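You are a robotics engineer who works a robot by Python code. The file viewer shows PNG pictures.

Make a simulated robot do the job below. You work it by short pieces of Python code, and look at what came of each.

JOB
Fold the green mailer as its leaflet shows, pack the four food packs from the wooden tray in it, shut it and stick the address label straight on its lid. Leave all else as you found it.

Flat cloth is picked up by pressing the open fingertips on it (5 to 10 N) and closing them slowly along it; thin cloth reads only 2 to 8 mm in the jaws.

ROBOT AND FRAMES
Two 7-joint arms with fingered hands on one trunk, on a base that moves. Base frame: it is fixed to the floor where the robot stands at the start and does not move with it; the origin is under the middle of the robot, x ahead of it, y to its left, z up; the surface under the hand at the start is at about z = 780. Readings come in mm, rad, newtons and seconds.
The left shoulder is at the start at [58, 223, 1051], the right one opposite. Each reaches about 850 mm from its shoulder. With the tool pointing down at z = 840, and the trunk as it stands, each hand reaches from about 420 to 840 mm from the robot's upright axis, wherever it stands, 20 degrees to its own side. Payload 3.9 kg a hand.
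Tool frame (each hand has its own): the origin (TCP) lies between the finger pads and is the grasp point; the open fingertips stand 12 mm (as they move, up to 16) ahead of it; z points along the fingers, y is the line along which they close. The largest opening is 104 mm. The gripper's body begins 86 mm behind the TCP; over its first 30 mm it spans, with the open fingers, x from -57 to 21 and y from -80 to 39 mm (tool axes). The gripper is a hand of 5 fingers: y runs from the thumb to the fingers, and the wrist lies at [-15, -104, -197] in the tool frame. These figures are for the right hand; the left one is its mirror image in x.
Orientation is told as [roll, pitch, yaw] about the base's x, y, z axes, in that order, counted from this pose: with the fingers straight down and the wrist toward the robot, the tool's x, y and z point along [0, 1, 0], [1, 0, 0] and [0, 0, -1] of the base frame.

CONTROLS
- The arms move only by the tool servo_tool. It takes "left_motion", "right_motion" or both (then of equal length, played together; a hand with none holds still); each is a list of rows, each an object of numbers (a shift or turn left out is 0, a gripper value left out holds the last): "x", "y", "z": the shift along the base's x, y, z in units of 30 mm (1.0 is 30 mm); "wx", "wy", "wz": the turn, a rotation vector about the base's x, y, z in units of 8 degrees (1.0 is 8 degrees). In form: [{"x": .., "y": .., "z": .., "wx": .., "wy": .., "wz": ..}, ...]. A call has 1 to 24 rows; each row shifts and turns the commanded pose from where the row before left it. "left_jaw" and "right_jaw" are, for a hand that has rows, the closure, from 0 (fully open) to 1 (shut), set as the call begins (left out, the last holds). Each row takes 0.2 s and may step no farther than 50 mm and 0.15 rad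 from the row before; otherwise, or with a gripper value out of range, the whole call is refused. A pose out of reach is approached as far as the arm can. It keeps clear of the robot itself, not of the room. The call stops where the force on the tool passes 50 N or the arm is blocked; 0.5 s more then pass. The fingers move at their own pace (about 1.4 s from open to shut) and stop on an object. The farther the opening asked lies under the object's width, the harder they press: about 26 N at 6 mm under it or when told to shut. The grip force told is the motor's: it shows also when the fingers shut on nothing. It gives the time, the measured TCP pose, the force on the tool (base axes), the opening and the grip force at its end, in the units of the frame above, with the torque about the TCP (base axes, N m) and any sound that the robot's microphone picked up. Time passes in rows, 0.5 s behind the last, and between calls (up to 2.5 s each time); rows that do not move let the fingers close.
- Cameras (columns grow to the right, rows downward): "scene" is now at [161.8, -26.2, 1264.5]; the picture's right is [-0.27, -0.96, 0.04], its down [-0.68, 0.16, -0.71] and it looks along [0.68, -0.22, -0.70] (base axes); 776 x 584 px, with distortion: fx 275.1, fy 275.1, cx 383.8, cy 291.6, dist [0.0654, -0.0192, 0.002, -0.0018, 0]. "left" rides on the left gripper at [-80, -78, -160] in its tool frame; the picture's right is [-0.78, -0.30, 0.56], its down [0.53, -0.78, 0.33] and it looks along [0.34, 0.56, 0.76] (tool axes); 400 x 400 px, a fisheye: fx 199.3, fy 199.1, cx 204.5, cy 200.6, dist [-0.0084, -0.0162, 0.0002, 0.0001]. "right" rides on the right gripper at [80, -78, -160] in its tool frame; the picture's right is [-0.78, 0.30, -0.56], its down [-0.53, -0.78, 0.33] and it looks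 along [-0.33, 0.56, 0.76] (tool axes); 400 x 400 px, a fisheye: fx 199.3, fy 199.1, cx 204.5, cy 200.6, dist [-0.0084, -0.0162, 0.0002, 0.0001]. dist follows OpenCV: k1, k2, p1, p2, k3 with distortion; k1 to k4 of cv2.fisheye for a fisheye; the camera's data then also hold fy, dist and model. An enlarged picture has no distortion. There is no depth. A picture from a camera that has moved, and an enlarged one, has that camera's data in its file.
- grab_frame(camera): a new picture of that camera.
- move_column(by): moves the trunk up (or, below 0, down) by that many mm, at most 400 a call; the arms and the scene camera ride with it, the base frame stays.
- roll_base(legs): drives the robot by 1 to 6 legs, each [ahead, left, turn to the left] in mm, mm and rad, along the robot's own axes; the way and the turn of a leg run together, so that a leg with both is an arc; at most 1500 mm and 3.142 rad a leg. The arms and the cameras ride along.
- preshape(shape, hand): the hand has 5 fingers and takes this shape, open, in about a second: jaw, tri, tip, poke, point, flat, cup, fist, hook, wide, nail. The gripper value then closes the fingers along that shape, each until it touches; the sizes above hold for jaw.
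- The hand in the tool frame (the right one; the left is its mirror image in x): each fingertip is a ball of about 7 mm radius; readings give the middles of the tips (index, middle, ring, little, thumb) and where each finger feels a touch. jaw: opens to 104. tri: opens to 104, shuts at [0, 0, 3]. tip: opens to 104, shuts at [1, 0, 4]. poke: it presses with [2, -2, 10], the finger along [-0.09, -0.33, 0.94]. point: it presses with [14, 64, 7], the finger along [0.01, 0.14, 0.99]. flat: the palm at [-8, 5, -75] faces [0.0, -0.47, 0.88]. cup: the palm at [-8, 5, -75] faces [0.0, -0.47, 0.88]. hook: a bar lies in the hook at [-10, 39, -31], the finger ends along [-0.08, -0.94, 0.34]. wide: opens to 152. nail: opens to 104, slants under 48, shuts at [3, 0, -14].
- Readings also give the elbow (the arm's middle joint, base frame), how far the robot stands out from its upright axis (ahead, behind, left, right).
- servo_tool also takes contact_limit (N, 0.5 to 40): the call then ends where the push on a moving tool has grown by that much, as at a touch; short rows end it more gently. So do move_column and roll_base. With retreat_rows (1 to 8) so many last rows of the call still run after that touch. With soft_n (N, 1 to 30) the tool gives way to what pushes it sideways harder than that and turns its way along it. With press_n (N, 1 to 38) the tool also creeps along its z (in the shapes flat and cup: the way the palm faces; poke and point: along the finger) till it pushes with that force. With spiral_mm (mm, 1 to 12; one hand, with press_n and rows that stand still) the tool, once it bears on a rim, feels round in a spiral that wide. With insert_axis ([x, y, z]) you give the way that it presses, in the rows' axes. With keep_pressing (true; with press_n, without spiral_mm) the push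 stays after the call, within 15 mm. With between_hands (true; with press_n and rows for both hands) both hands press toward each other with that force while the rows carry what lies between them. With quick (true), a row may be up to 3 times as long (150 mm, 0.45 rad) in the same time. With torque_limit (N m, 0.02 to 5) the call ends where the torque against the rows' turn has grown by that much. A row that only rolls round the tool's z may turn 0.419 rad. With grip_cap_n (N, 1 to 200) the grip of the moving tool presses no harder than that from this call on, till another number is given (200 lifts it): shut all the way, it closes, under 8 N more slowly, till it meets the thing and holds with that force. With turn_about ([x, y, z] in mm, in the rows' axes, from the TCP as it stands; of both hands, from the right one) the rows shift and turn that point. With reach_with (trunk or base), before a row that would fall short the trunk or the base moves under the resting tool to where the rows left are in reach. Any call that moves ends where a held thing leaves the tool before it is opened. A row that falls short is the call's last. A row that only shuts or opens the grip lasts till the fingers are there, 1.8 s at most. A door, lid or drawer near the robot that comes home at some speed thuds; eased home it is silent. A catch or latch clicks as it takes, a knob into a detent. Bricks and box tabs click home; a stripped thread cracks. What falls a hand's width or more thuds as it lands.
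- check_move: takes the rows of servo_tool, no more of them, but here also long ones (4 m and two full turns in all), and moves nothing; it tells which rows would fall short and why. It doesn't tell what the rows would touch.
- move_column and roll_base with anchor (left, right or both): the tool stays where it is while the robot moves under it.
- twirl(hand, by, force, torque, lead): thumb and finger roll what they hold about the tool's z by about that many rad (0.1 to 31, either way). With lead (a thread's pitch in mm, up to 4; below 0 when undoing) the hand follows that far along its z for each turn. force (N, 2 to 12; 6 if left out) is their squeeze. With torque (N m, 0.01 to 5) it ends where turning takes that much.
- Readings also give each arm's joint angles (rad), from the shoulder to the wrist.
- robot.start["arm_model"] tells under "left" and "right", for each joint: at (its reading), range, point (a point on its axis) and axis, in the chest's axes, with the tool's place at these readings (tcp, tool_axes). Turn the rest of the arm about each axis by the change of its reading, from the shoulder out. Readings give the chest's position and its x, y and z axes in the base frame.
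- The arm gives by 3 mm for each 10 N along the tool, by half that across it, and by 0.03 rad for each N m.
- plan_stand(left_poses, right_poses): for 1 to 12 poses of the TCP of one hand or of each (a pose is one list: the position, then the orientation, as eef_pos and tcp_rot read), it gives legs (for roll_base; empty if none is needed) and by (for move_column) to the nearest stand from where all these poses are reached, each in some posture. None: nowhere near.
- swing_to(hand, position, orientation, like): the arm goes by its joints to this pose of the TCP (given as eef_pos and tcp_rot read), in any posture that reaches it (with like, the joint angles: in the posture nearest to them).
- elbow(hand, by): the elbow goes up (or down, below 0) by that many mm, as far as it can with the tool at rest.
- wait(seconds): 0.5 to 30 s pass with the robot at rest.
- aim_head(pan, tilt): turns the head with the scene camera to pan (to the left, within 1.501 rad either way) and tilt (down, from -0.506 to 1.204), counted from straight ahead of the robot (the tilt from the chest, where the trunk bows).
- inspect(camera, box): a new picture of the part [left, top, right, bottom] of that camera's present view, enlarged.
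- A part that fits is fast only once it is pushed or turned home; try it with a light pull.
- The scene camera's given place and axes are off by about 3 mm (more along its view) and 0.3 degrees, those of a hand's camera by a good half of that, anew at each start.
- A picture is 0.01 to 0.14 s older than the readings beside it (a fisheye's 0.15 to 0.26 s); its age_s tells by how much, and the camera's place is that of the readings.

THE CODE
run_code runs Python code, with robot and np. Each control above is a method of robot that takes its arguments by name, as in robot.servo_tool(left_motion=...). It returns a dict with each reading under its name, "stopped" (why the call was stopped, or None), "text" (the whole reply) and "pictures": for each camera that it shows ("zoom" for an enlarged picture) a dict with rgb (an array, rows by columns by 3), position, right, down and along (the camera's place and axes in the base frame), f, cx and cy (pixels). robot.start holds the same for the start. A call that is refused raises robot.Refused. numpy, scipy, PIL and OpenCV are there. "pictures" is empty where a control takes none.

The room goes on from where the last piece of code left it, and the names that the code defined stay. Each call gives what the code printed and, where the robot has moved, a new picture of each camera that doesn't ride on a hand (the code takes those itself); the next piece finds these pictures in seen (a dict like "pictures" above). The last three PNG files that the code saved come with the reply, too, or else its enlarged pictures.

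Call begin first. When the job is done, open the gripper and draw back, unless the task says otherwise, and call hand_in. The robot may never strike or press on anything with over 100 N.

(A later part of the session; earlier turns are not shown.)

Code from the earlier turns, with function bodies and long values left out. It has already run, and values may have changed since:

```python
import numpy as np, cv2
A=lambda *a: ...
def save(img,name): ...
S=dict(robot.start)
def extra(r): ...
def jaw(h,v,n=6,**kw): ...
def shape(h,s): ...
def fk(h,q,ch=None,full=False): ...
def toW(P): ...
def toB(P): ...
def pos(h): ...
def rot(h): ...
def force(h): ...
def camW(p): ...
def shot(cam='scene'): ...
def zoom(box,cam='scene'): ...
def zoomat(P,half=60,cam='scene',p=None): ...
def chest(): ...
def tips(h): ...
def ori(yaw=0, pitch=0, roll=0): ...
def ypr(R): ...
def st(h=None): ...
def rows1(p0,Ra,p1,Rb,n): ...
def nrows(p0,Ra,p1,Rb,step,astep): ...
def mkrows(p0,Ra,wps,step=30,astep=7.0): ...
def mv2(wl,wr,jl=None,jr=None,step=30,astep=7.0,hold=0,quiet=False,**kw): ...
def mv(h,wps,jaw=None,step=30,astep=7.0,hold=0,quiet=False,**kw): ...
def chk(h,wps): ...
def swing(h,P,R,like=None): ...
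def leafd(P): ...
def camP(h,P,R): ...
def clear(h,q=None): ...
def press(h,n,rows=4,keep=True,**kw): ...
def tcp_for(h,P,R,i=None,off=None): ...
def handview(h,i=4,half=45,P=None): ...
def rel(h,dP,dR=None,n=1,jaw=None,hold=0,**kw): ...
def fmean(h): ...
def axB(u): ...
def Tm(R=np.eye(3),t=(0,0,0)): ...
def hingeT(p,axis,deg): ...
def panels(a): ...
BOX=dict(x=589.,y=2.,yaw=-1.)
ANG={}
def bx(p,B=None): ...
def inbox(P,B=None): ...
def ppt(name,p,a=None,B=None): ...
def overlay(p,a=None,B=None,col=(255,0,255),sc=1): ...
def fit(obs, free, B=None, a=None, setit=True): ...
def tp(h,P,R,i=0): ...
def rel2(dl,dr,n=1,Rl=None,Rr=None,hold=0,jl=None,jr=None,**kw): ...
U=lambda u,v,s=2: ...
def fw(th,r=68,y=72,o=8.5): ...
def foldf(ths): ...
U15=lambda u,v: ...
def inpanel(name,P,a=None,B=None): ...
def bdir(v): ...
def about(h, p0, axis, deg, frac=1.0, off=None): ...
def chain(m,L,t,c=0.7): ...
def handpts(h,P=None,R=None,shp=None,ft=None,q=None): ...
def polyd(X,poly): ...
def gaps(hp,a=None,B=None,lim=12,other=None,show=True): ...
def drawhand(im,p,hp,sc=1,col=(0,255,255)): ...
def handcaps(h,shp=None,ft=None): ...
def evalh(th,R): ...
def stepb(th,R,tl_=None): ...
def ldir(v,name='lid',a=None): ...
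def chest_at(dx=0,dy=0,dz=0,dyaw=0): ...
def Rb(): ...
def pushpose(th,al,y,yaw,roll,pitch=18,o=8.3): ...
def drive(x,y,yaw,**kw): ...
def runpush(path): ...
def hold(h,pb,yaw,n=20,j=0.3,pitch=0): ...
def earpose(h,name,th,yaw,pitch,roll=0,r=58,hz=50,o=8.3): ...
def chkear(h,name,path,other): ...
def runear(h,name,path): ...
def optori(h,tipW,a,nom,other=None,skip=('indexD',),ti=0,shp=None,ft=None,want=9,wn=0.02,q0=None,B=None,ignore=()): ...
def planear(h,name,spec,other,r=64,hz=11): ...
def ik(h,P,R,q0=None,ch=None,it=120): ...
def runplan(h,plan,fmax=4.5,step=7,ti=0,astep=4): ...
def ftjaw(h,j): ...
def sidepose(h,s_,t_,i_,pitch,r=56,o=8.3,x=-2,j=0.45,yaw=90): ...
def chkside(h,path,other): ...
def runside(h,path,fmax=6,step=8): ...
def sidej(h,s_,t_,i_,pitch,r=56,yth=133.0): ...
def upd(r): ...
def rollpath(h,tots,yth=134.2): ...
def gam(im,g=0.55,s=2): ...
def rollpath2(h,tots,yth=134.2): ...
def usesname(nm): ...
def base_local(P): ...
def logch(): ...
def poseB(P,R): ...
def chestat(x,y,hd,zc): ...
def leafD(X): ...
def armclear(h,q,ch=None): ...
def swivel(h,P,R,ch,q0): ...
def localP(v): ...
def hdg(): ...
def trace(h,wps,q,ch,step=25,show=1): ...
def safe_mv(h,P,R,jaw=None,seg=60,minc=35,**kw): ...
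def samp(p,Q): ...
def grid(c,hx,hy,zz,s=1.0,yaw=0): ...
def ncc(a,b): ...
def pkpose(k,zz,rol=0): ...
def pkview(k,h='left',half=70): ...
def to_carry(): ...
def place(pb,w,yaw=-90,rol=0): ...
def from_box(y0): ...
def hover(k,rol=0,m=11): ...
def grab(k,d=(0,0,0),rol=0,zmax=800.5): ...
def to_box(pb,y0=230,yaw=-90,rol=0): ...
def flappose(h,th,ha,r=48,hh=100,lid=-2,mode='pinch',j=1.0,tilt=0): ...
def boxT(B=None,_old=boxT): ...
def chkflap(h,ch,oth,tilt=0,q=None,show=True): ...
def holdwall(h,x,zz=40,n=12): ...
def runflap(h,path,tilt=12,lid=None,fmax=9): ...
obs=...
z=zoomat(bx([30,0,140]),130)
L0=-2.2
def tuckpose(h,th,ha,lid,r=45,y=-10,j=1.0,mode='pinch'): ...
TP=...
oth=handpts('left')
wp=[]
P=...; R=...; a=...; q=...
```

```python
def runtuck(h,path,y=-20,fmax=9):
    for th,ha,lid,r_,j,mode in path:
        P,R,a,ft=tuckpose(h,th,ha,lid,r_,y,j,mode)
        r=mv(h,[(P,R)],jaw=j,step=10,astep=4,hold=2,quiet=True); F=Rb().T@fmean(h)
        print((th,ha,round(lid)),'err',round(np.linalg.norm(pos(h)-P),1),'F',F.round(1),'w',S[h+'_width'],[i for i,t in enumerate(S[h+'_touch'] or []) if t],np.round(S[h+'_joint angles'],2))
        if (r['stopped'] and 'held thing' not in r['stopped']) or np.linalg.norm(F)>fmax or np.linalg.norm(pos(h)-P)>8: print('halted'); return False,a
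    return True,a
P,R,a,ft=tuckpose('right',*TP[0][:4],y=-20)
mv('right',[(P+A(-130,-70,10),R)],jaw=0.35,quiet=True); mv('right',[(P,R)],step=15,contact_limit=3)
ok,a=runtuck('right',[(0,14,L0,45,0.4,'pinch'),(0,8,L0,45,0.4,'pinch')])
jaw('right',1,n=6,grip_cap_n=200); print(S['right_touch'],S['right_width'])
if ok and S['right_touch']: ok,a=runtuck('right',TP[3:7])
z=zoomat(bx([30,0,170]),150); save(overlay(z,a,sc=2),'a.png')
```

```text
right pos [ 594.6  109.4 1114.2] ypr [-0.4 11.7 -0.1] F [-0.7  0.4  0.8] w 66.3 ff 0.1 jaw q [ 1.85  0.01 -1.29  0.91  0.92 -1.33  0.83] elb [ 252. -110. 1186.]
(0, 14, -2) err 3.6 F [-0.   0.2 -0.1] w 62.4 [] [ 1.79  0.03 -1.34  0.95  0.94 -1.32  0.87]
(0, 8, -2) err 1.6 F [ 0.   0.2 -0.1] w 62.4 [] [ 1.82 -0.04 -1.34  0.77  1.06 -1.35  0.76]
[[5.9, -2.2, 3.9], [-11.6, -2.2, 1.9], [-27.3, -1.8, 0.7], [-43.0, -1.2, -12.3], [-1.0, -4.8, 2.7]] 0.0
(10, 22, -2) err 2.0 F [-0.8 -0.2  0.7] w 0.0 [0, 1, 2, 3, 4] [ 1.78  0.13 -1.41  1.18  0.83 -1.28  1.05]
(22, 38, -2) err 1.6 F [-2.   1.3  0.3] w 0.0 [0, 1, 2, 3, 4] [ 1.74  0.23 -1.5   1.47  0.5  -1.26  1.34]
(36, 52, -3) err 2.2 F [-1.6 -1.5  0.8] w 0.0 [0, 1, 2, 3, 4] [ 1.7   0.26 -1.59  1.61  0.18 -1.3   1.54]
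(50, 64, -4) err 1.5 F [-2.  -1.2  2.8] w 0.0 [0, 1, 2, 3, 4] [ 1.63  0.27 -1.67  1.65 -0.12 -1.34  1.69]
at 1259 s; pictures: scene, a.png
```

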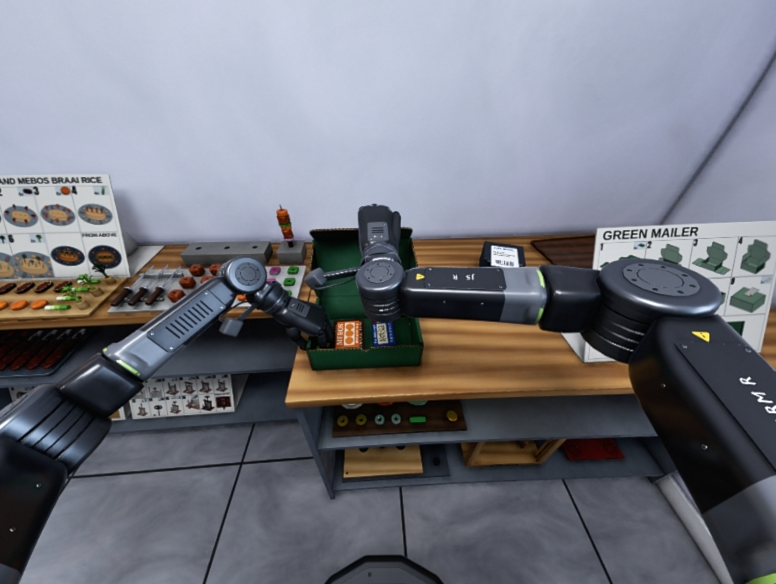

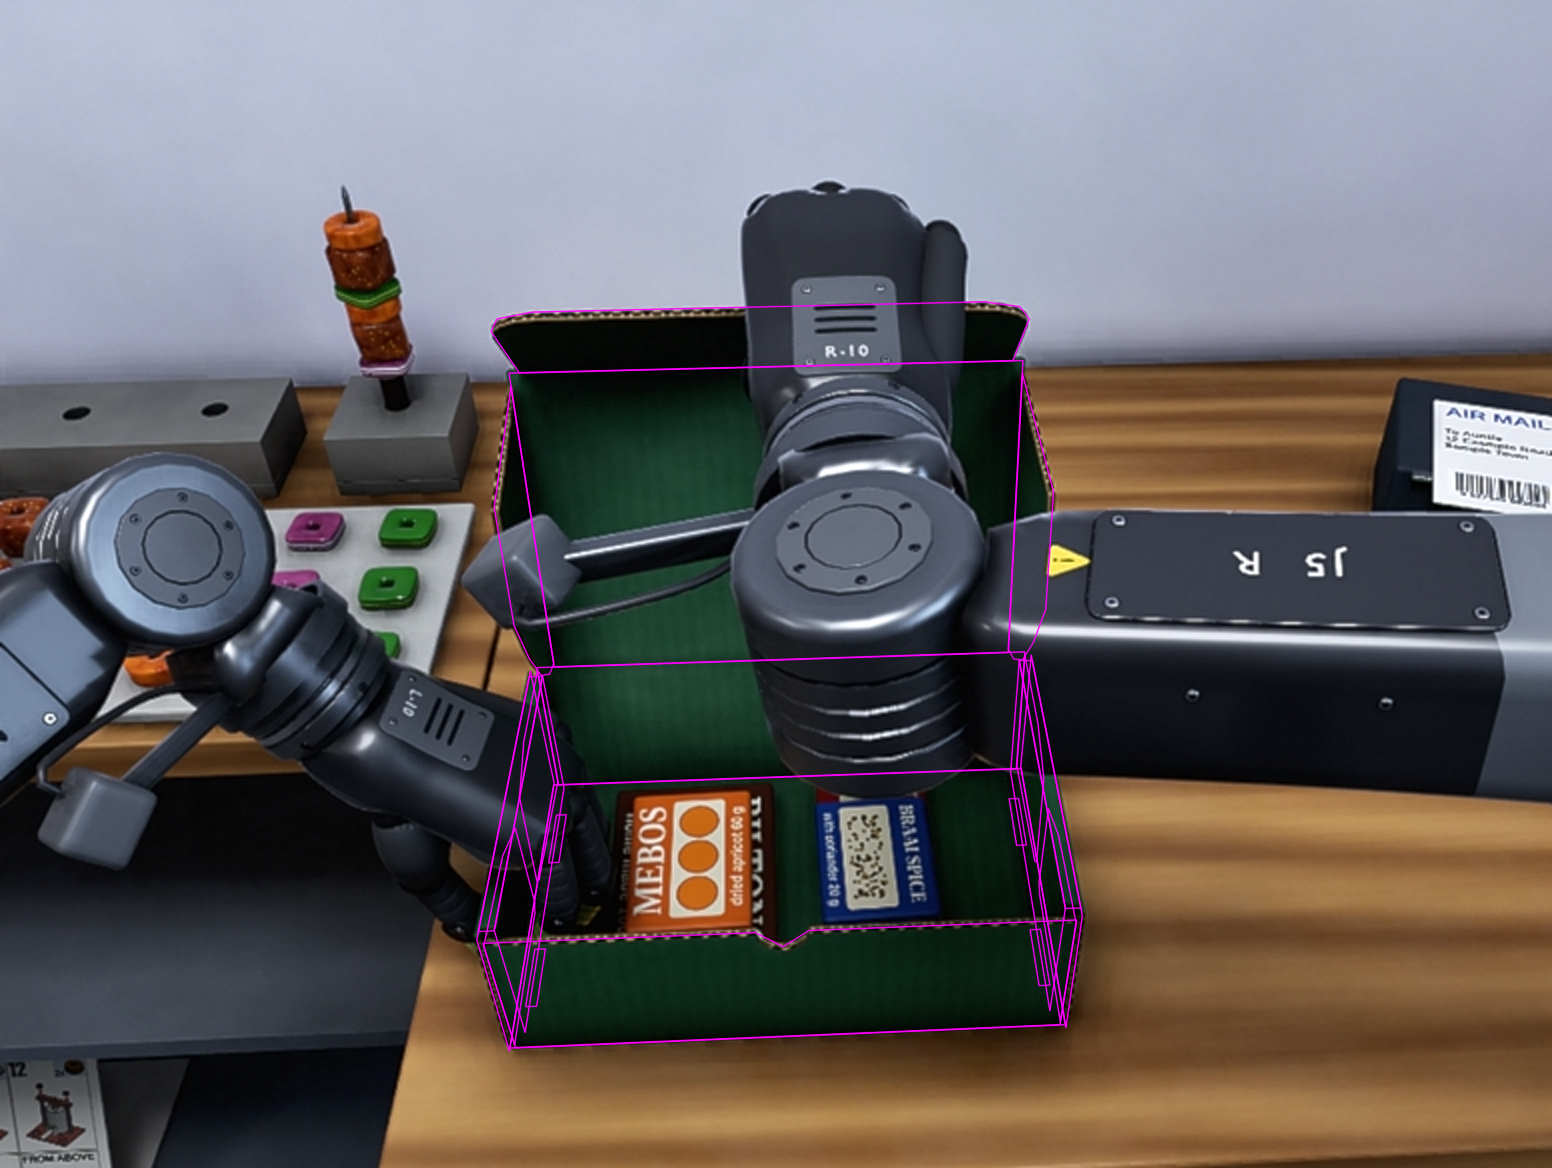

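```python
ok,a=runtuck('right',[(65,76,L0-4,45,1,'pinch'),(80,86,L0-6,45,1,'pinch'),(95,93,L0-9,45,1,'pinch'),(108,99,L0-13,45,1,'pinch')],fmax=10)
z=zoomat(bx([30,0,170]),130); save(overlay(z,a,sc=2),'a.png')
```

```text
(65, 76, -6) err 2.0 F [-1.7 -1.8  4.5] w 0.0 [0, 1, 2, 3, 4] [ 1.57  0.26 -1.74  1.63 -0.38 -1.4   1.8 ]
(80, 86, -8) err 1.2 F [-1.  -3.1  5.2] w 0.0 [0, 1, 2, 3, 4] [ 1.52  0.23 -1.8   1.56 -0.56 -1.44  1.92]
(95, 93, -11) err 1.7 F [-1.2 -4.1  6. ] w 0.0 [0, 1, 2, 3, 4] [ 1.49  0.21 -1.84  1.48 -0.67 -1.45  1.98]
(108, 99, -15) err 1.1 F [-0.1 -2.1  8.9] w 0.0 [0, 1, 2, 3, 4] [ 1.46  0.18 -1.85  1.4  -0.72 -1.44  2.04]
at 1263 s; pictures: scene, a.png
```

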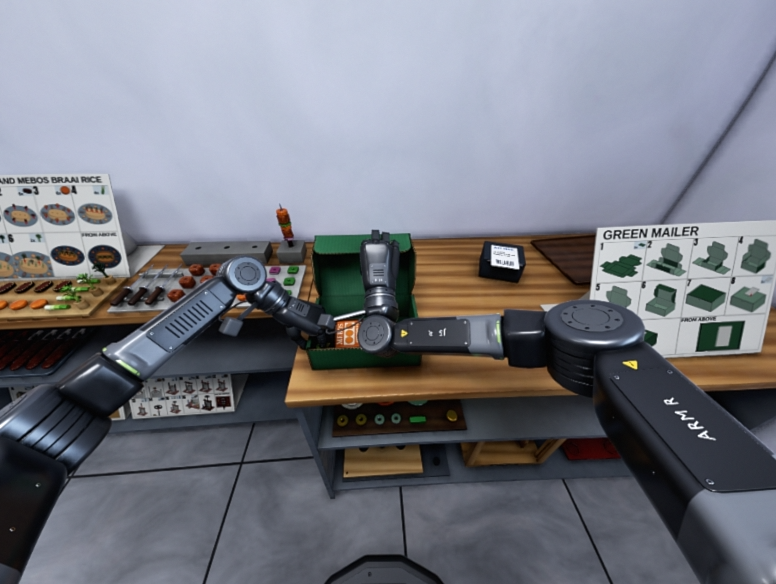

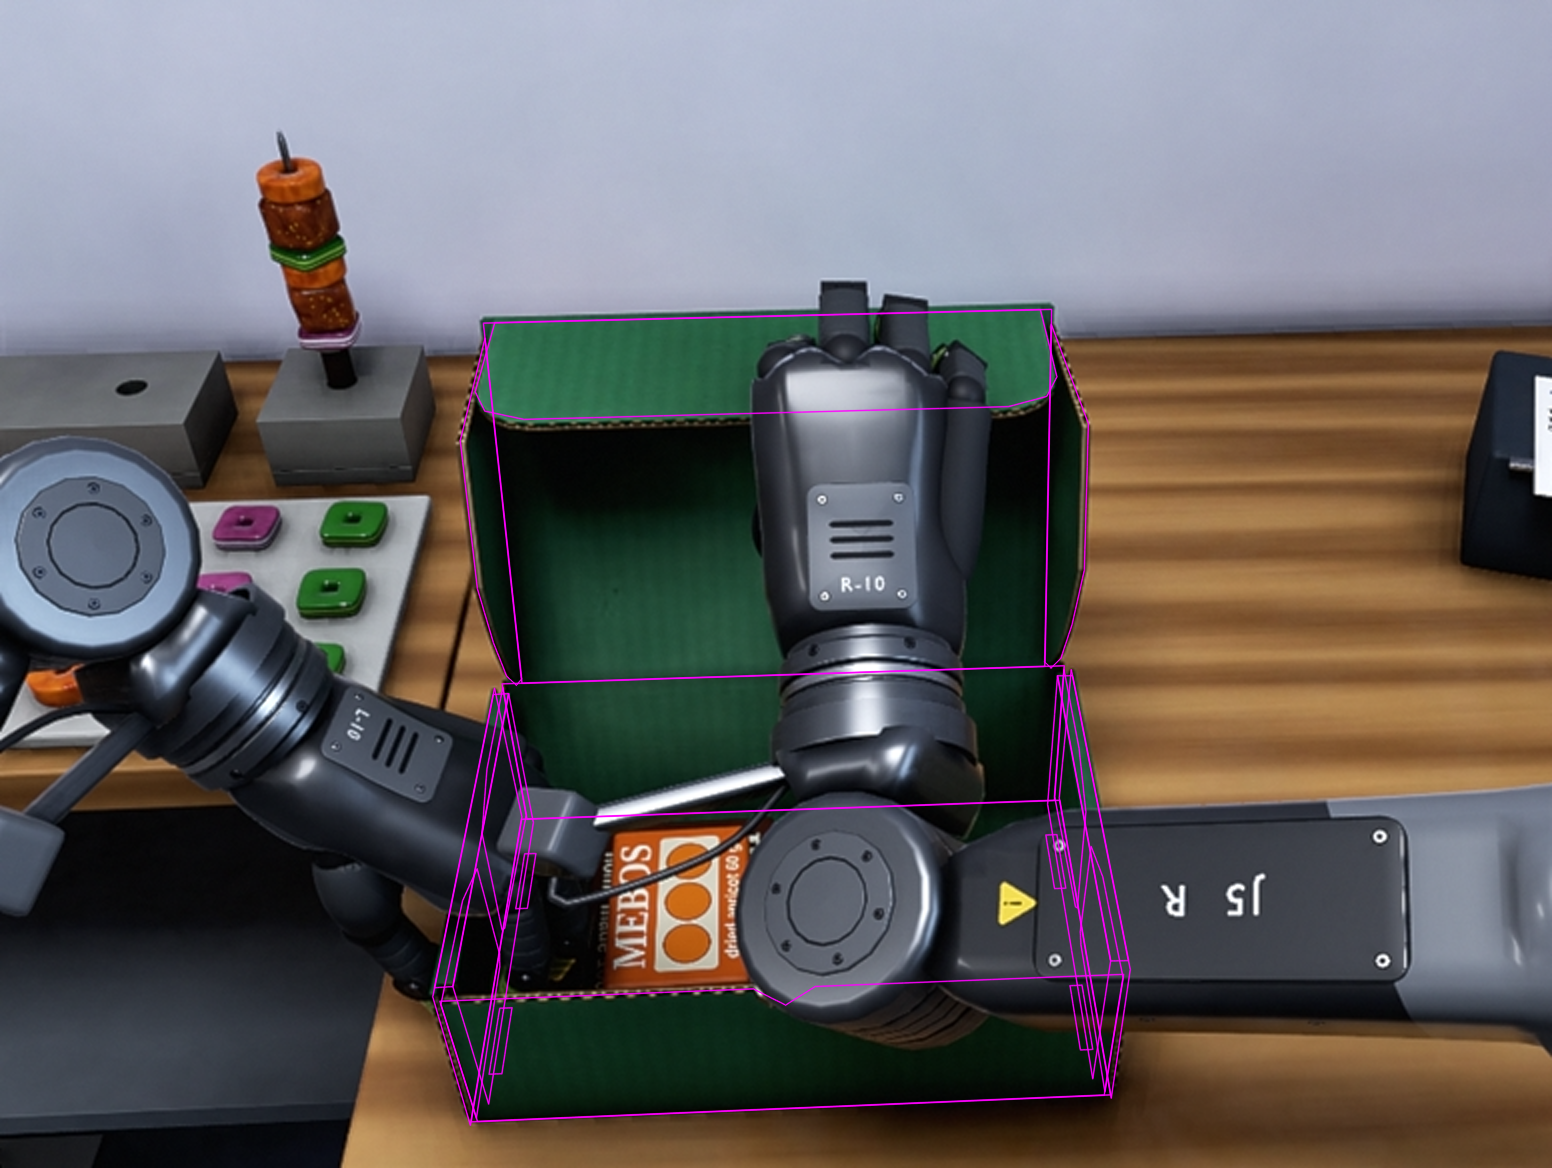

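```python
ok,a=runtuck('right',[(92,90,L0-7,45,1,'pinch'),(75,75,L0-2,45,1,'pinch')],fmax=12)
jaw('right',0.45,n=5)
P,R,a,ft=tuckpose('right',75,75,L0-2,r=125,y=-20)
mv('right',[(P,R)],step=12,contact_limit=3,quiet=True)
mv('right',[(bx([-150,-200,260]),Rb()@ori(30,40,10))],step=30)
ANG.update(tuck=74,lid=L0-1)
z=zoomat(bx([30,0,150]),120); save(overlay(z,sc=2),'a.png')
```

```text
(92, 90, -9) err 2.9 F [-0.6 -3.3  3.6] w 0.0 [0, 1, 2, 3, 4] [ 1.5   0.22 -1.84  1.52 -0.63 -1.46  1.96]
(75, 75, -4) err 2.8 F [-0.2 -3.   0.7] w 0.0 [0, 1, 2, 3, 4] [ 1.55  0.26 -1.75  1.66 -0.41 -1.43  1.81]
right pos [ 331.   -67.1 1040.6] ypr [29.4 40.2  9.9] F [-0.7 -0.3  0.4] w 57.1 ff 0.1 jaw q [ 1.88  1.44 -1.78  2.45  0.5  -0.45  1.31] elb [ -27. -431. 1124.]
at 1275 s; pictures: scene, a.png
```

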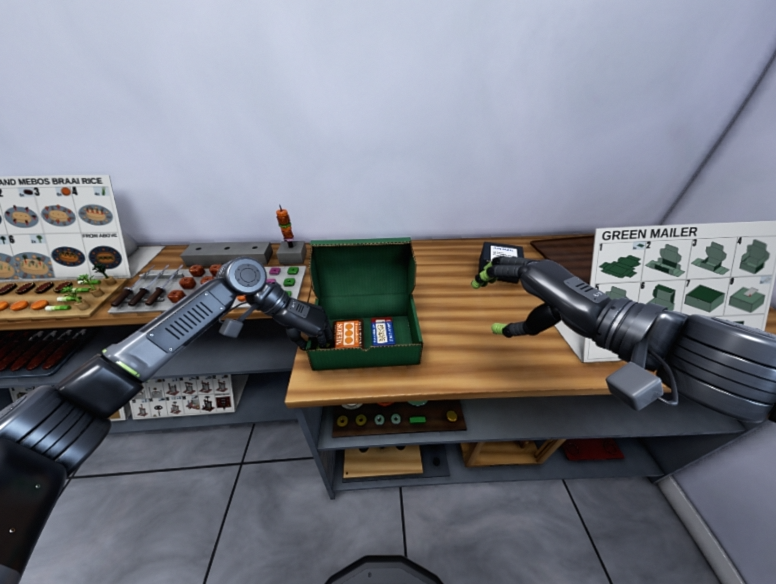

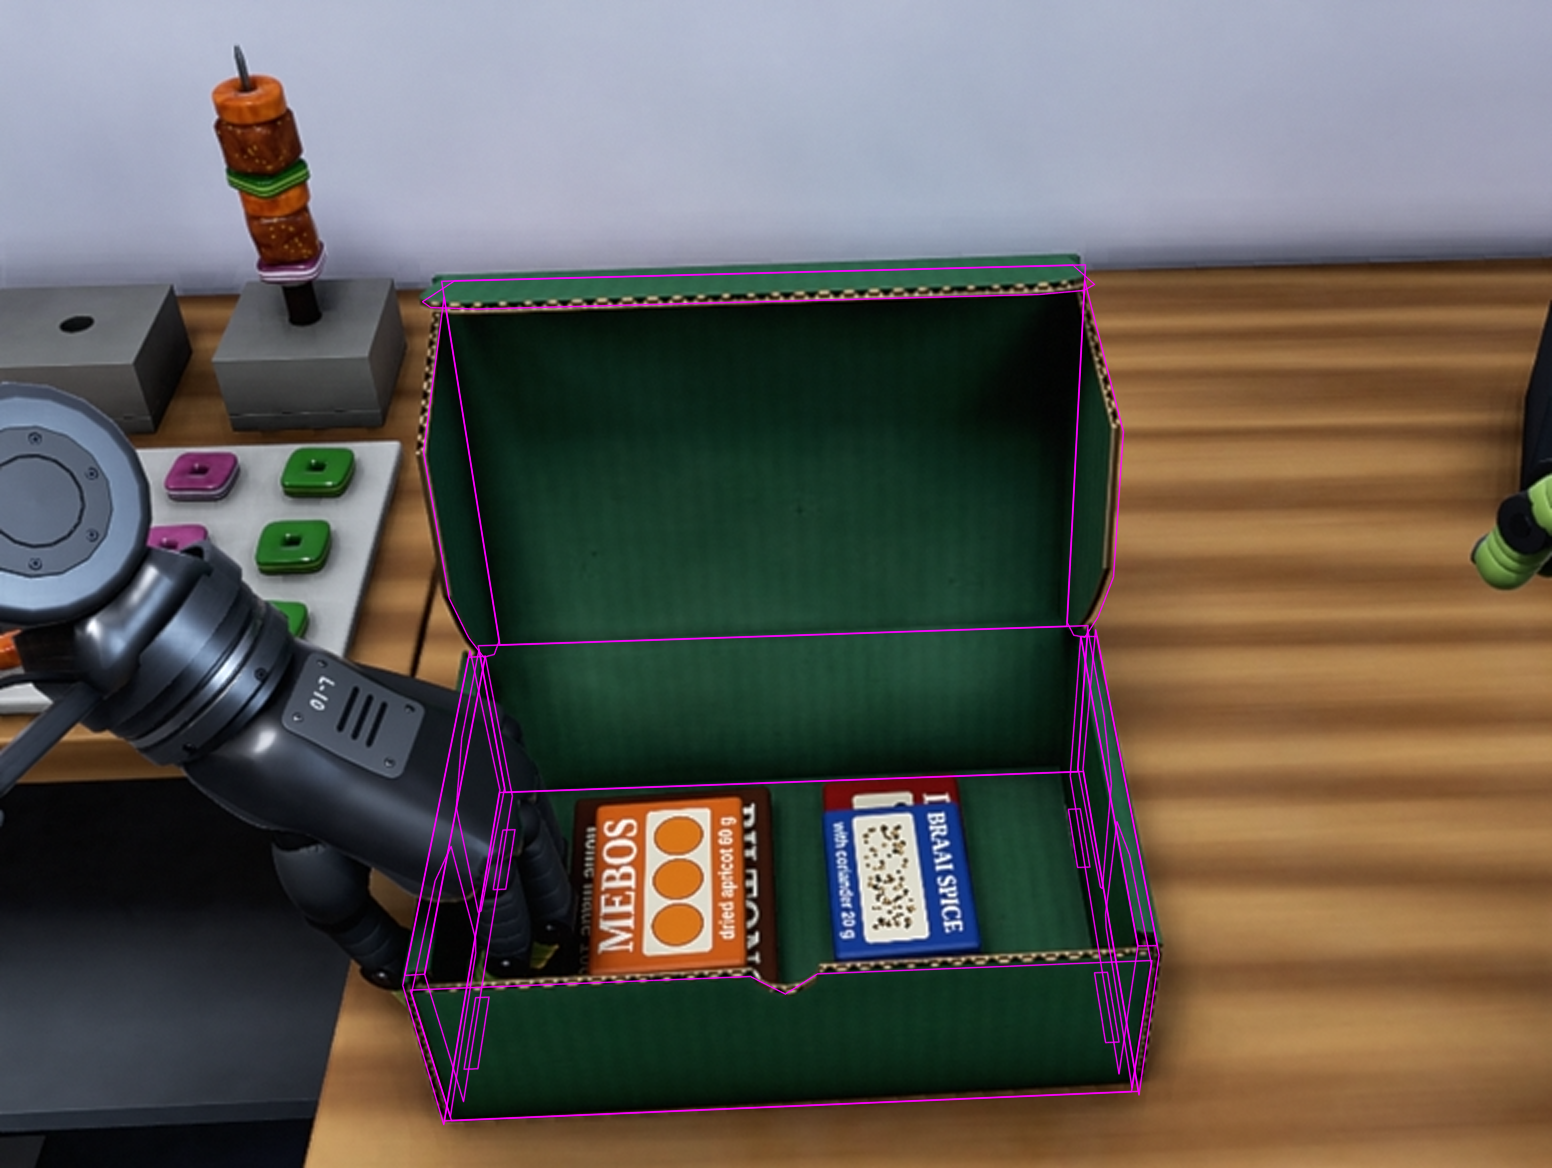

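```python
def closepose(phi,th,s=130,r=None,pitch=None,j=0.05,y=0):
    a=dict(ANG); a['lid']=phi+90-a['b']; a['tuck']=th
    F=ppt('lid',(158.5+s,y,-8.5),a)
    if r is not None:
        T=ppt('tuck',(313+r,y,-8.5),a); d=Rb().T@(F-T); L=np.hypot(d[0],d[2]); pitch=np.degrees(np.arctan2(d[2],d[0]))+0.8; j=float(np.clip(1-(L-15)/104,0,1))
    R=Rb()@ori(0,pitch); ft=ftjaw('right',j); m=(ft[0]+ft[1])/2; m[0]=0
    return F-R@m,R,a,ft,j,pitch
CP=[dict(phi=-16,th=74,s=136,pitch=8),dict(phi=-7,th=74,s=136,pitch=8),dict(phi=10,th=74,s=134,pitch=10),dict(phi=25,th=74,s=130,pitch=12),dict(phi=40,th=74,s=126,pitch=14),
    dict(phi=45,th=74,s=124,r=50),dict(phi=48,th=90,s=122,r=50),dict(phi=52,th=106,s=120,r=50),dict(phi=58,th=106,s=120,r=48),dict(phi=64,th=106,s=120,r=44),dict(phi=70,th=104,s=120,r=37)]
q=None; wp=[]
for c in CP:
    P,R,a,ft,j,pit=closepose(**c); q,e1,e2,pts=ik('right',P,R,q); wp.append((P,R))
    print(c['phi'],c['th'],'j',round(j,2),'pitch',round(pit),q.round(2),round(e1,1),gaps(handpts('right',P,R,'jaw',ft,q=q),a,lim=7))
```

```text
-16 74 j 0.05 pitch 8 [ 1.88  0.08 -1.76  1.17  1.12 -1.13  1.21] 0.1 indexM-tuck:-8.8, ringM-tuck:-8.4, ringM-lid:-8.3, ringD-tuck:-7.7, littleD-tuck:-7.7, ringD-lid:-7.6, indexD-lid:-7.2, middleM-lid:-5.7, middleM-tuck:-5.7
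-7 74 j 0.05 pitch 8 [ 1.9   0.11 -1.76  1.28  1.1  -1.17  1.27] 0.0 indexD-lid:-7.6, indexM-tuck:-7.5, indexM-lid:-6.9, ringM-lid:-5.4, littleD-lid:-5.4, ringM-tuck:-5.4, littleD-tuck:-5.4, ringD-lid:-4.7, ringD-tuck:-4.7
10 74 j 0.05 pitch 10 [ 1.93  0.17 -1.78  1.5   1.03 -1.23  1.44] 0.1 indexM-lid:-8.2, indexM-tuck:-8.2, indexD-lid:-6.1, indexD-tuck:-3.9, littleD-lid:-1.4, littleD-tuck:-1.4, ringM-lid:-0.3, ringM-tuck:-0.3, middleD-lid:0.3
25 74 j 0.05 pitch 12 [ 1.93  0.2  -1.8   1.67  0.95 -1.28  1.58] 0.0 indexM-lid:-3.5, indexM-tuck:-3.5, indexD-lid:-2.2, middleD-lid:0.2, indexD-tuck:0.9, littleD-lid:2.0, littleD-tuck:2.0, ringD-lid:2.1, ringM-lid:4.0
40 74 j 0.05 pitch 14 [ 1.91  0.21 -1.84  1.8   0.85 -1.34  1.71] 0.0 middleD-lid:0.2, indexD-lid:0.4, indexM-lid:1.2, indexM-tuck:2.1, ringD-lid:2.8, indexD-tuck:6.5
45 74 j 0.42 pitch 2 [ 1.91  0.19 -1.78  1.6   1.14 -1.28  1.46] 0.0 middleD-lid:0.1, thumbD-tuck:0.2, indexD-lid:0.5, ringD-lid:3.6
48 90 j 0.46 pitch 14 [ 1.91  0.2  -1.87  1.76  0.85 -1.3   1.71] 0.0 middleD-lid:0.2, thumbD-tuck:0.2, indexD-lid:0.4, ringD-lid:3.2
52 106 j 0.51 pitch 27 [ 1.87  0.18 -1.97  1.86  0.53 -1.4   1.93] 0.0 middleD-lid:0.2, thumbD-tuck:0.3, indexD-lid:0.4, ringD-lid:2.8
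58 106 j 0.53 pitch 31 [ 1.83  0.16 -2.01  1.9   0.4  -1.47  2.01] 0.0 middleD-lid:0.2, thumbD-tuck:0.3, indexD-lid:0.4, ringD-lid:2.9
64 106 j 0.55 pitch 35 [ 1.79  0.14 -2.05  1.91  0.31 -1.53  2.06] 0.0 middleD-lid:0.2, thumbD-tuck:0.3, indexD-lid:0.4, ringD-lid:3.0
70 104 j 0.59 pitch 35 [ 1.77  0.13 -2.06  1.91  0.29 -1.55  2.08] 0.2 middleD-lid:0.2, thumbD-tuck:0.3, indexD-lid:0.4, ringD-lid:3.3
at 1275 s; pictures: none, as the robot has not moved
```

```python
for phi,s in((-7,132),(10,130),(25,128),(40,126)):
  for j in(0.05,0.25):
    for pit in(-25,-15,-5,5):
        P,R,a,ft,j_,_=closepose(phi,74,s,pitch=pit,j=j); q,e1,e2,pts=ik('right',P,R,None)
        g=gaps(handpts('right',P,R,'jaw',ft),a,lim=20,show=False)
        oth_=min([v for (n,p_),v in g.items() if n not in('indexD','middleD','ringD','littleD')]+[20]); tp_=min([v for (n,p_),v in g.items() if n in('indexD','middleD','ringD','littleD')]+[20])
        print(phi,j,pit,'other',oth_,'tips',tp_,'q4',round(q[3],2),round(e1),end=' | ')
    print()
```

```text
-7 0.05 -25 other -1.6 tips -0.6 q4 0.31 19 | -7 0.05 -15 other -5.5 tips -3.7 q4 0.6 0 | -7 0.05 -5 other -8.6 tips -6.7 q4 0.98 0 | -7 0.05 5 other -7.7 tips -7.0 q4 1.22 0 | 
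-7 0.25 -25 other -2.1 tips 0.2 q4 0.31 25 | -7 0.25 -15 other 0.9 tips 0.3 q4 0.47 0 | -7 0.25 -5 other -1.1 tips -1.6 q4 0.91 0 | -7 0.25 5 other -5.3 tips -5.6 q4 1.17 0 | 
10 0.05 -25 other 4.0 tips 0.2 q4 0.51 0 | 10 0.05 -15 other 0.9 tips 0.2 q4 0.95 0 | 10 0.05 -5 other -2.7 tips -1.5 q4 1.22 0 | 10 0.05 5 other -6.9 tips -4.6 q4 1.42 0 | 
10 0.25 -25 other 1.8 tips 0.2 q4 0.35 0 | 10 0.25 -15 other -5.2 tips 0.2 q4 0.88 0 | 10 0.25 -5 other -1.5 tips 0.2 q4 1.16 0 | 10 0.25 5 other 1.4 tips 0.3 q4 1.37 0 | 
25 0.05 -25 other 8.3 tips 0.1 q4 0.87 0 | 25 0.05 -15 other 5.5 tips 0.1 q4 1.17 0 | 25 0.05 -5 other 2.4 tips 0.2 q4 1.39 0 | 25 0.05 5 other -0.8 tips 0.0 q4 1.57 0 | 
25 0.25 -25 other 12.6 tips 0.1 q4 0.8 0 | 25 0.25 -15 other 7.3 tips 0.1 q4 1.11 0 | 25 0.25 -5 other -7.4 tips 0.2 q4 1.34 0 | 25 0.25 5 other -3.8 tips 0.2 q4 1.52 0 | 
40 0.05 -25 other 12.1 tips 0.1 q4 1.09 0 | 40 0.05 -15 other 9.6 tips 0.1 q4 1.34 0 | 40 0.05 -5 other 6.9 tips 0.1 q4 1.53 0 | 40 0.05 5 other 4.0 tips 0.2 q4 1.69 0 | 
40 0.25 -25 other 14.7 tips 0.1 q4 1.03 0 | 40 0.25 -15 other 13.4 tips 0.1 q4 1.29 0 | 40 0.25 -5 other 11.7 tips 0.1 q4 1.49 0 | 40 0.25 5 other -2.1 tips 0.2 q4 1.65 0 |
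at 1275 s; pictures: none, as the robot has not moved
```

```python
rel('left',A(0,0,5),n=2,hold=1); jaw('left',0.65,n=5)
mv('left',[(pos('left')+A(0,0,75),None)],step=15,contact_limit=4,quiet=True)
mv('left',[(A(340,400,950),None)],step=30)
mv('right',[(A(300,-120,1080),Rb()@ori(25,10,0))],step=30,quiet=True)
drive(-30,150,-1)
z=zoomat(bx([30,0,130]),140); save(overlay(z,sc=2),'a.png')
```

```text
left pos [339.5 400.8 949.3] ypr [-96.6  -0.5   0.2] F [ 0.7 -0.7 -0.6] w 34.6 ff 0.1 jaw q [ 1.09  1.13 -0.71  1.72  1.96 -1.63 -1.05] elb [ 108.  624. 1047.]
base None [-27.7 153.1   0. ] -1.4
at 1289 s; pictures: scene, a.png
```

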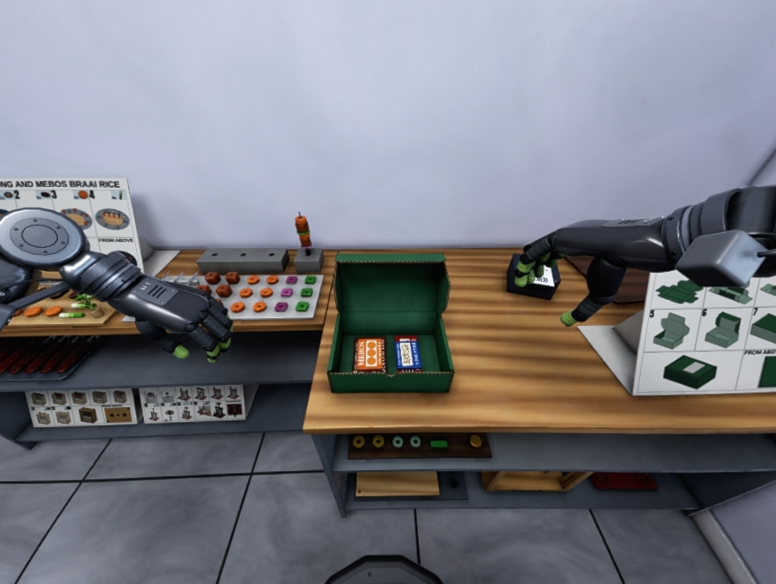

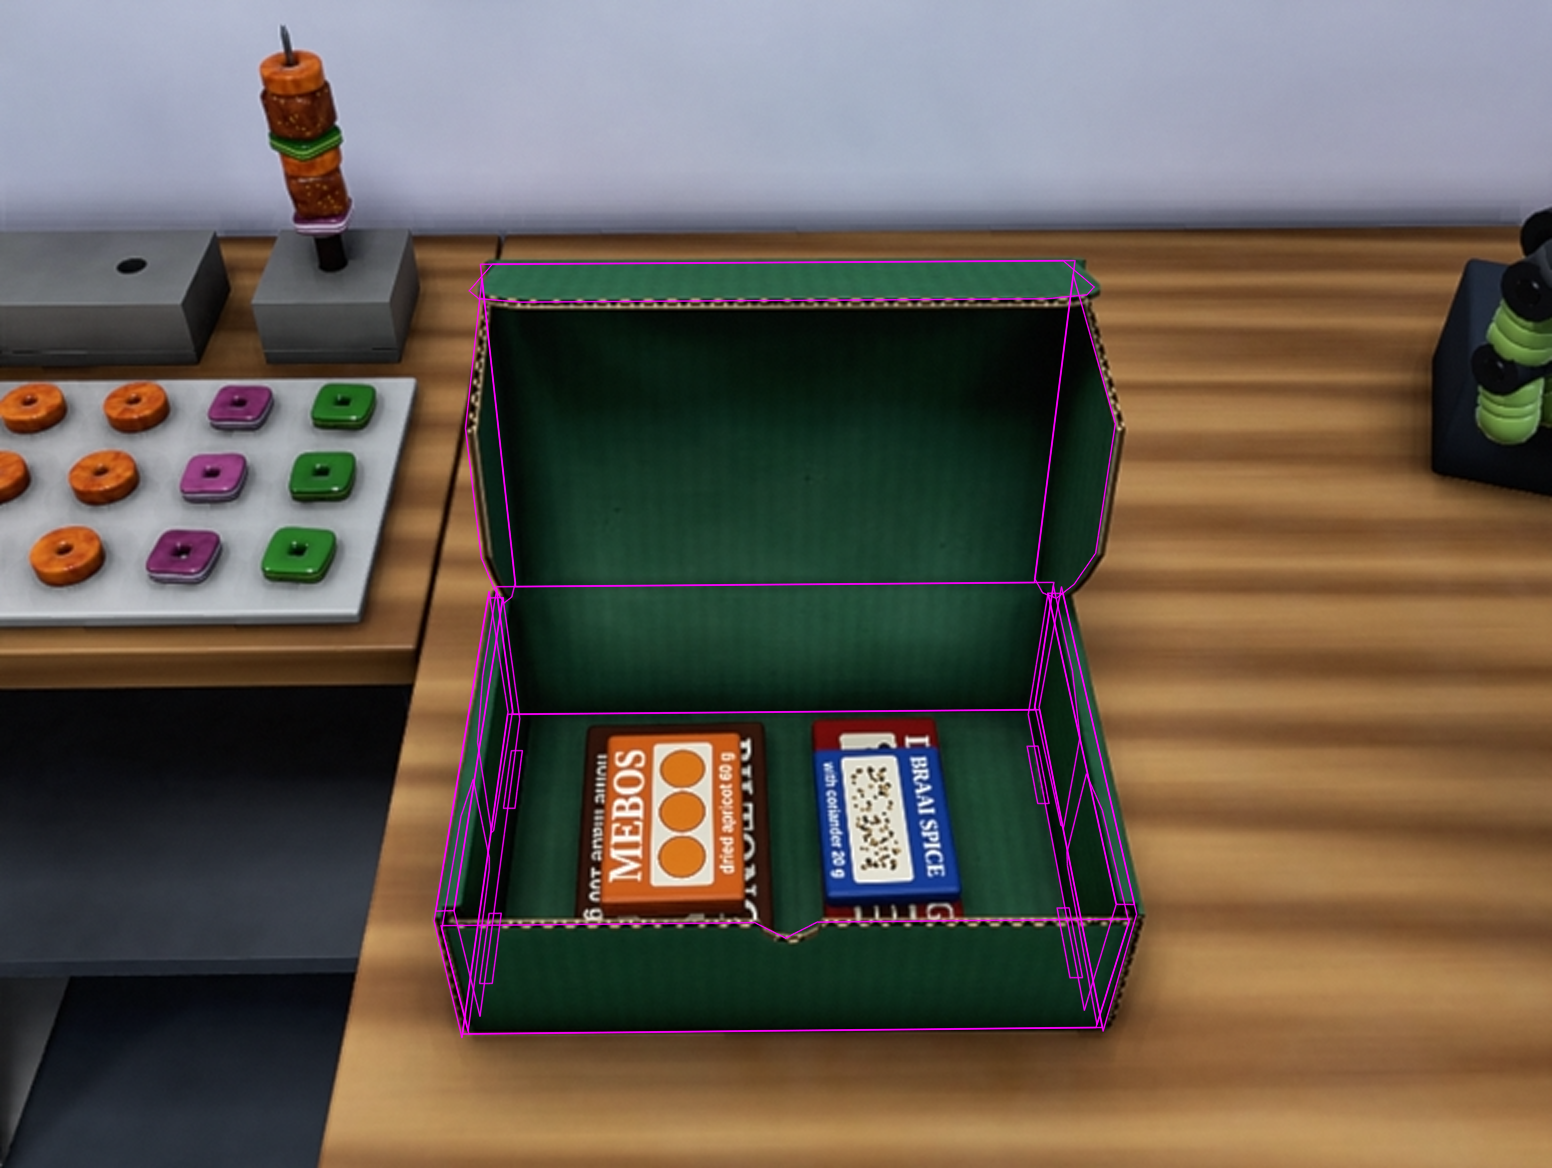

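```python
BOX.update(y=129.5,yaw=-0.8)
def runclose(path,fmax=7,step=8):
    for c in path:
        P,R,a,ft,j,pit=closepose(**c)
        r=mv('right',[(P,R)],jaw=j,step=step,astep=3,hold=3,quiet=True); F=Rb().T@fmean('right')
        print((c['phi'],c['th']),'err',round(np.linalg.norm(pos('right')-P),1),'F',F.round(1),'w',S['right_width'],[i for i,t in enumerate(S['right_touch'] or []) if t],np.round(S['right_joint angles'],2))
        if (r['stopped'] and 'held thing' not in r['stopped']) or np.linalg.norm(F)>fmax or np.linalg.norm(pos('right')-P)>8: print('halted'); return False,a
    return True,a
P,R,a,ft,j,pit=closepose(-14,74,130,pitch=-15,j=0.1)
a0=dict(ANG); print(gaps(handpts('right',P,R,'jaw',ft),a0,lim=15))
mv('right',[(P+A(-120,-80,90),Rb()@ori(10,0)),(P+A(0,0,80),R)],jaw=0.1); mv('right',[(P,R)],step=10,contact_limit=2)
ok,a=runclose([dict(phi=-7,th=74,s=130,pitch=-15,j=0.1),dict(phi=2,th=74,s=130,pitch=-14,j=0.1),dict(phi=10,th=74,s=128,pitch=-12,j=0.1),dict(phi=18,th=74,s=127,pitch=-9,j=0.1),dict(phi=25,th=74,s=126,pitch=-6,j=0.1)],fmax=4)
z=zoomat(bx([0,0,120]),140); save(overlay(z,a,sc=2),'a.png')
```

```text
thumbP-tuck:-2.0, thumbD-tuck:3.1, indexM-lid:9.2, indexM-tuck:9.2, indexP-lid:10.9, indexP-tuck:10.9, thumbC-tuck:11.8, indexD-lid:12.3, indexD-tuck:14.5
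right pos [ 557.8  130.4 1083.2] ypr [ -0.7 -15.4   0. ] F [ 0.7 -0.7 -0.1] w 94.7 ff 0.0 jaw q [ 2.1   0.13 -1.73  1.02  1.7  -1.47  0.87] elb [ 298. -105. 1251.]
right pos [ 557.1  126.2 1000.4] ypr [ -0.6 -14.8  -0.2] F [-1.4 -0.2  1.7] w 91.9 ff 0.0 jaw q [ 2.01  0.19 -1.8   1.19  1.62 -1.33  0.99] elb [ 311. -123. 1219.]
(-7, 74) err 0.7 F [-0.2  0.  -0.2] w 93.3 [] [ 2.03  0.22 -1.79  1.26  1.62 -1.34  1.04]
(2, 74) err 1.4 F [ 0.3 -0.  -0.3] w 92.9 [0] [ 2.06  0.25 -1.81  1.38  1.61 -1.33  1.12]
(10, 74) err 0.2 F [0.7 0.1 0.2] w 94.5 [0] [ 2.08  0.29 -1.82  1.5   1.57 -1.31  1.21]
(18, 74) err 3.2 F [ 1.4 -0.2  0.7] w 93.5 [0, 1] [ 2.1   0.32 -1.83  1.64  1.49 -1.3   1.33]
(25, 74) err 0.8 F [ 1.1 -0.   0.8] w 94.0 [0] [ 2.11  0.34 -1.86  1.76  1.42 -1.27  1.46]
at 1304 s; pictures: scene, a.png
```

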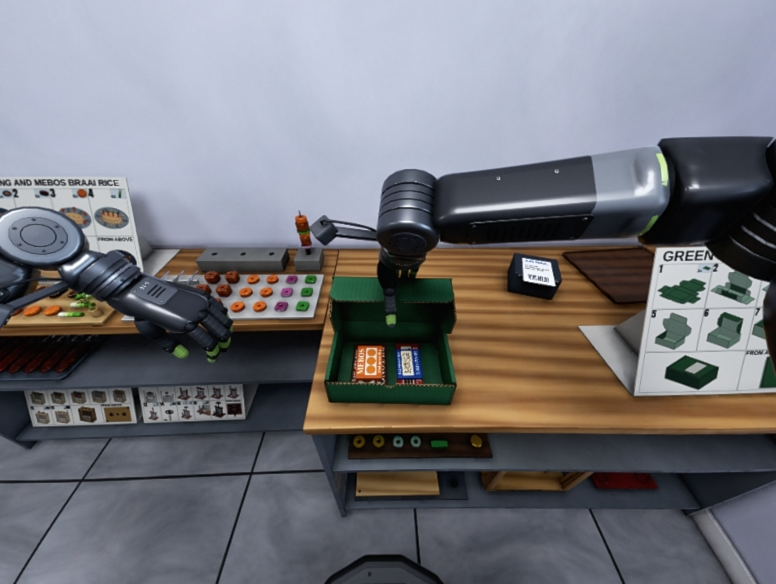

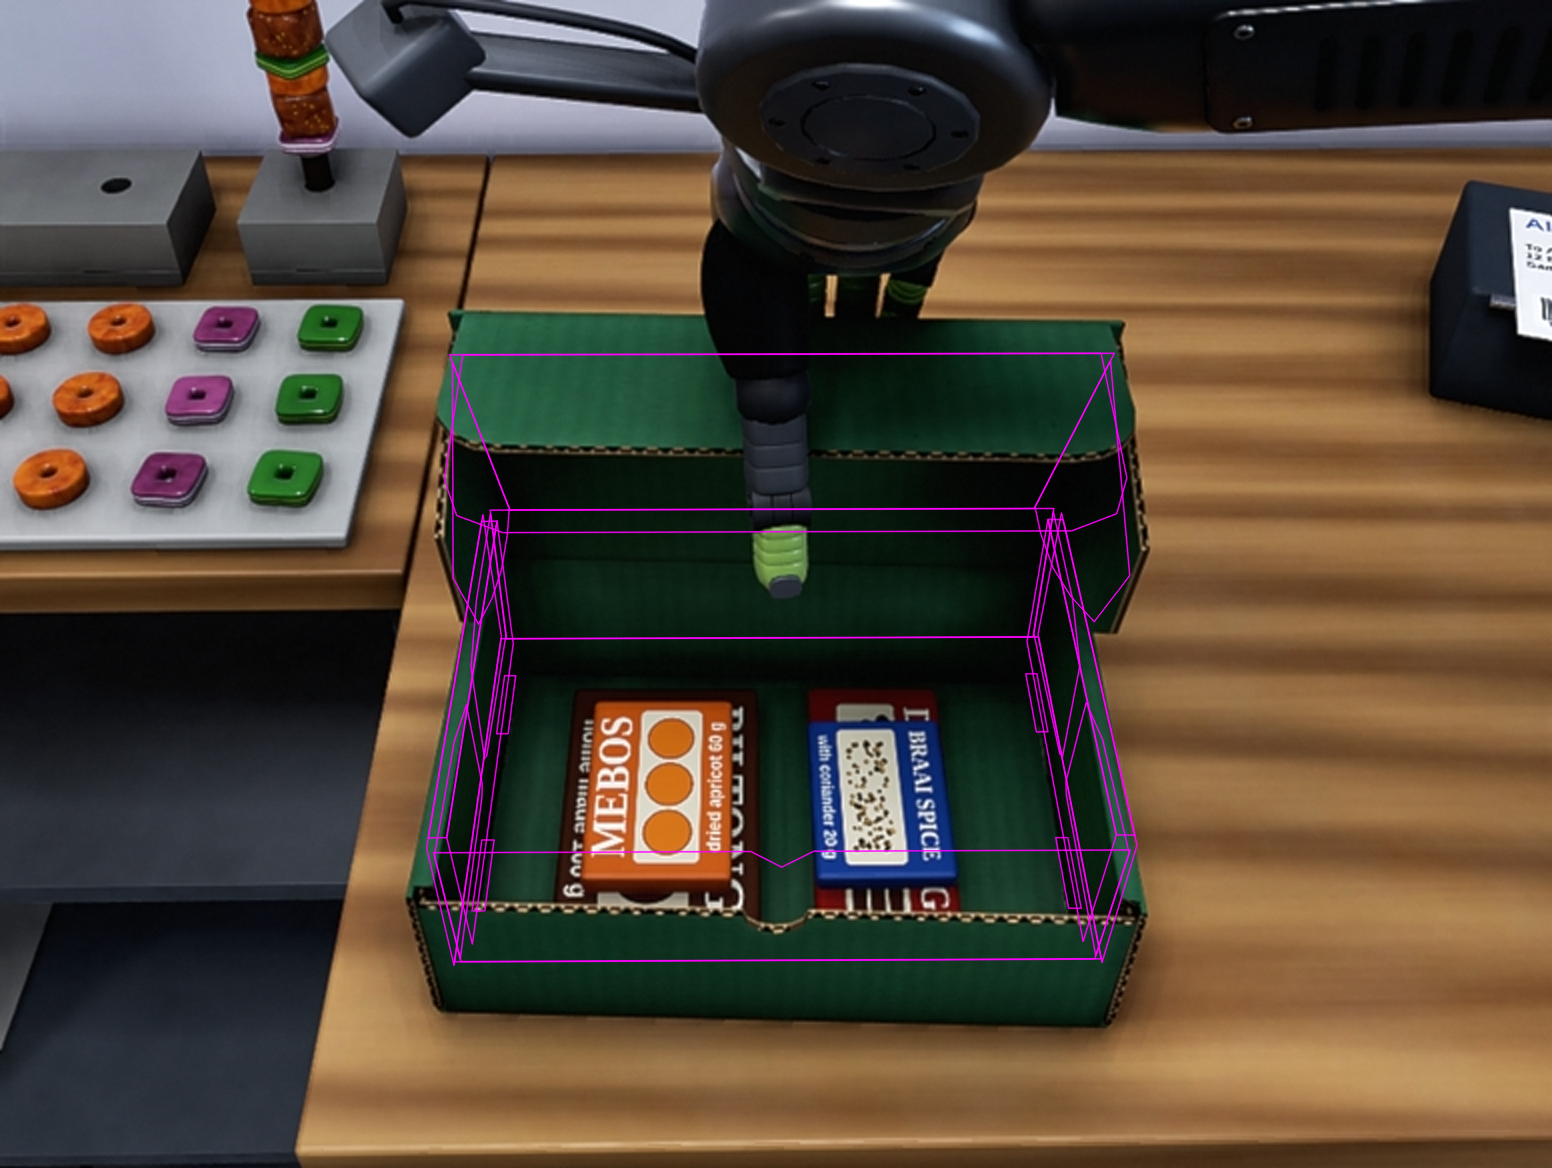

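```python
ANG.update(lid=18)
obs=[(z,'f',(-158.5,121.5),U(418,903)),(z,'f',(-158.5,-121.5),U(1138,917)),(z,'floor',(-81,124,-1),U(438,1009)),(z,'floor',(-81,-124,-1),U(1110,1024)),(z,'lid',(313,113),U(450,313)),(z,'lid',(313,-113),U(1123,324)),(z,'dR',(283,-182.5),U(1147,548)),(z,'dL',(283,182.5),U(436,535)),(z,'tuck',(386.5,88),U(505,449)),(z,'tuck',(386.5,-88),U(1070,459))]
fit(obs,['x','y','yaw','lid','dL','dR','tuck'])
shape('left','poke')
Pq,Rq,aq,ftq,_,_=closepose(48,74,124,pitch=3,j=0.1); oth=handpts('right',Pq,Rq,'jaw',ftq)
tip=bx([-91.5,18,42])
Ps,Rs,v,q,e1,g=optori('left',tip,aq,(-50,55,0),other=oth); print(Ps,v.round(),q.round(2),e1,g)
```

```text
{'x': np.float64(461.0), 'y': np.float64(129.8), 'yaw': np.float64(-2.4), 'lid': np.float64(17.6), 'dL': np.float64(88.8), 'dR': np.float64(84.9), 'tuck': np.float64(72.7)} res [ 0.3 -1.3 -0.4 -0.7  1.7  1.1 -1.5  1.1  1.8 -0.2 -1.2 -0.7 -0.1 -1.1  0.  -0.4 -5.1  0.8  4.6  0.6]
[368.08 156.45 822.66] [-35.  64.  13.] [-0.06  0.48 -0.66  2.07  0.94  0.15 -0.92] 0.0076946957917349195 indexD-f:1.8, ringP-f:8.5
at 1305 s; pictures: scene
```

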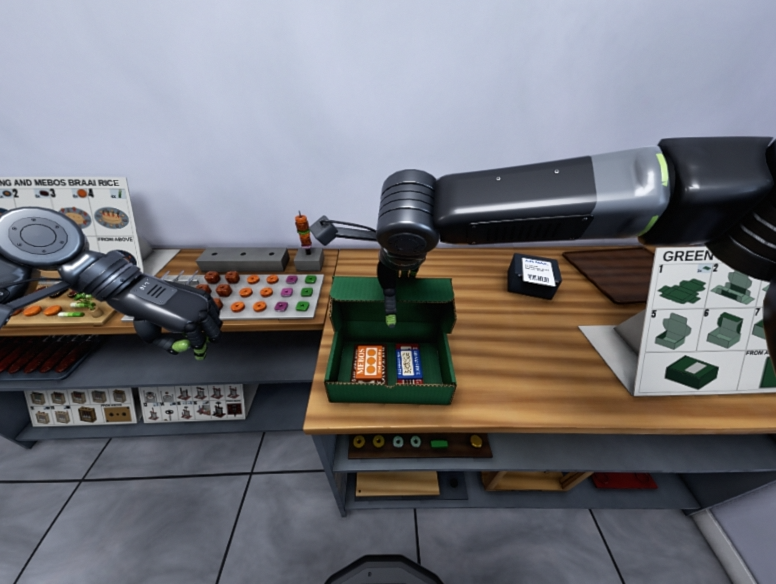

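```python
ftl=np.array(S['left_fingertips']); out=[]
for yw in(-60,-45,-30):
  for pt in(25,35,45):
    for rl in(-20,0,20):
        R=Rb()@ori(yw,pt,rl); P=bx([-91,18,60])-R@ftl[0]; q,e1,e2,pts=ik('left',P,R)
        g=gaps(handpts('left',P,R,q=q),aq,lim=30,other=oth,show=False); m=min([v for (n,p_),v in g.items() if n!='indexD']+[30])
        out.append((m,yw,pt,rl,q.round(2),round(e1),min([(v,k) for k,v in g.items() if k[0]!='indexD']+[(30,'')])))
for o in sorted(out,key=lambda v:-v[0])[:10]: print(o)
```

```text
(6.6, -45, 45, 20, array([ 0.1 ,  0.53, -0.66,  2.28,  0.17, -0.49, -0.1 ]), 0, (6.6, ('indexM', 'f')))
(6.2, -30, 45, 20, array([ 0.  ,  0.36, -0.72,  2.32, -0.39, -0.67,  0.21]), 0, (6.2, ('indexM', 'f')))
(4.0, -30, 35, 20, array([ 0.28,  0.43, -0.94,  2.35, -0.37, -1.07,  0.38]), 0, (4.0, ('indexM', 'f')))
(3.6, -30, 45, 0, array([-0.03,  0.35, -0.61,  2.31, -0.16, -0.6 ,  0.36]), 0, (3.6, ('indexM', 'f')))
(2.8, -45, 45, 0, array([ 0.12,  0.56, -0.62,  2.25,  0.4 , -0.46,  0.09]), 0, (2.8, ('littleM', 'f')))
(1.4, -45, 35, 20, array([ 0.29,  0.56, -0.81,  2.34,  0.05, -0.81,  0.14]), 0, (1.4, ('littleP', 'tuck')))
(1.2, -30, 35, 0, array([ 0.23,  0.48, -0.79,  2.35, -0.13, -0.94,  0.57]), 0, (1.2, ('indexM', 'f')))
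(-1.4, -30, 45, -20, array([-0.07,  0.34, -0.51,  2.28,  0.1 , -0.52,  0.47]), 0, (-1.4, ('littleM', 'f')))
(-2.1, -60, 45, 20, array([ 0.33,  0.74, -0.78,  2.18,  0.87, -0.31, -0.52]), 0, (-2.1, ('palm', 'tuck')))
(-2.7, -30, 35, -20, array([ 0.18,  0.52, -0.67,  2.31,  0.12, -0.76,  0.73]), 0, (-2.7, ('littleM', 'f')))
at 1305 s; pictures: none, as the robot has not moved
```

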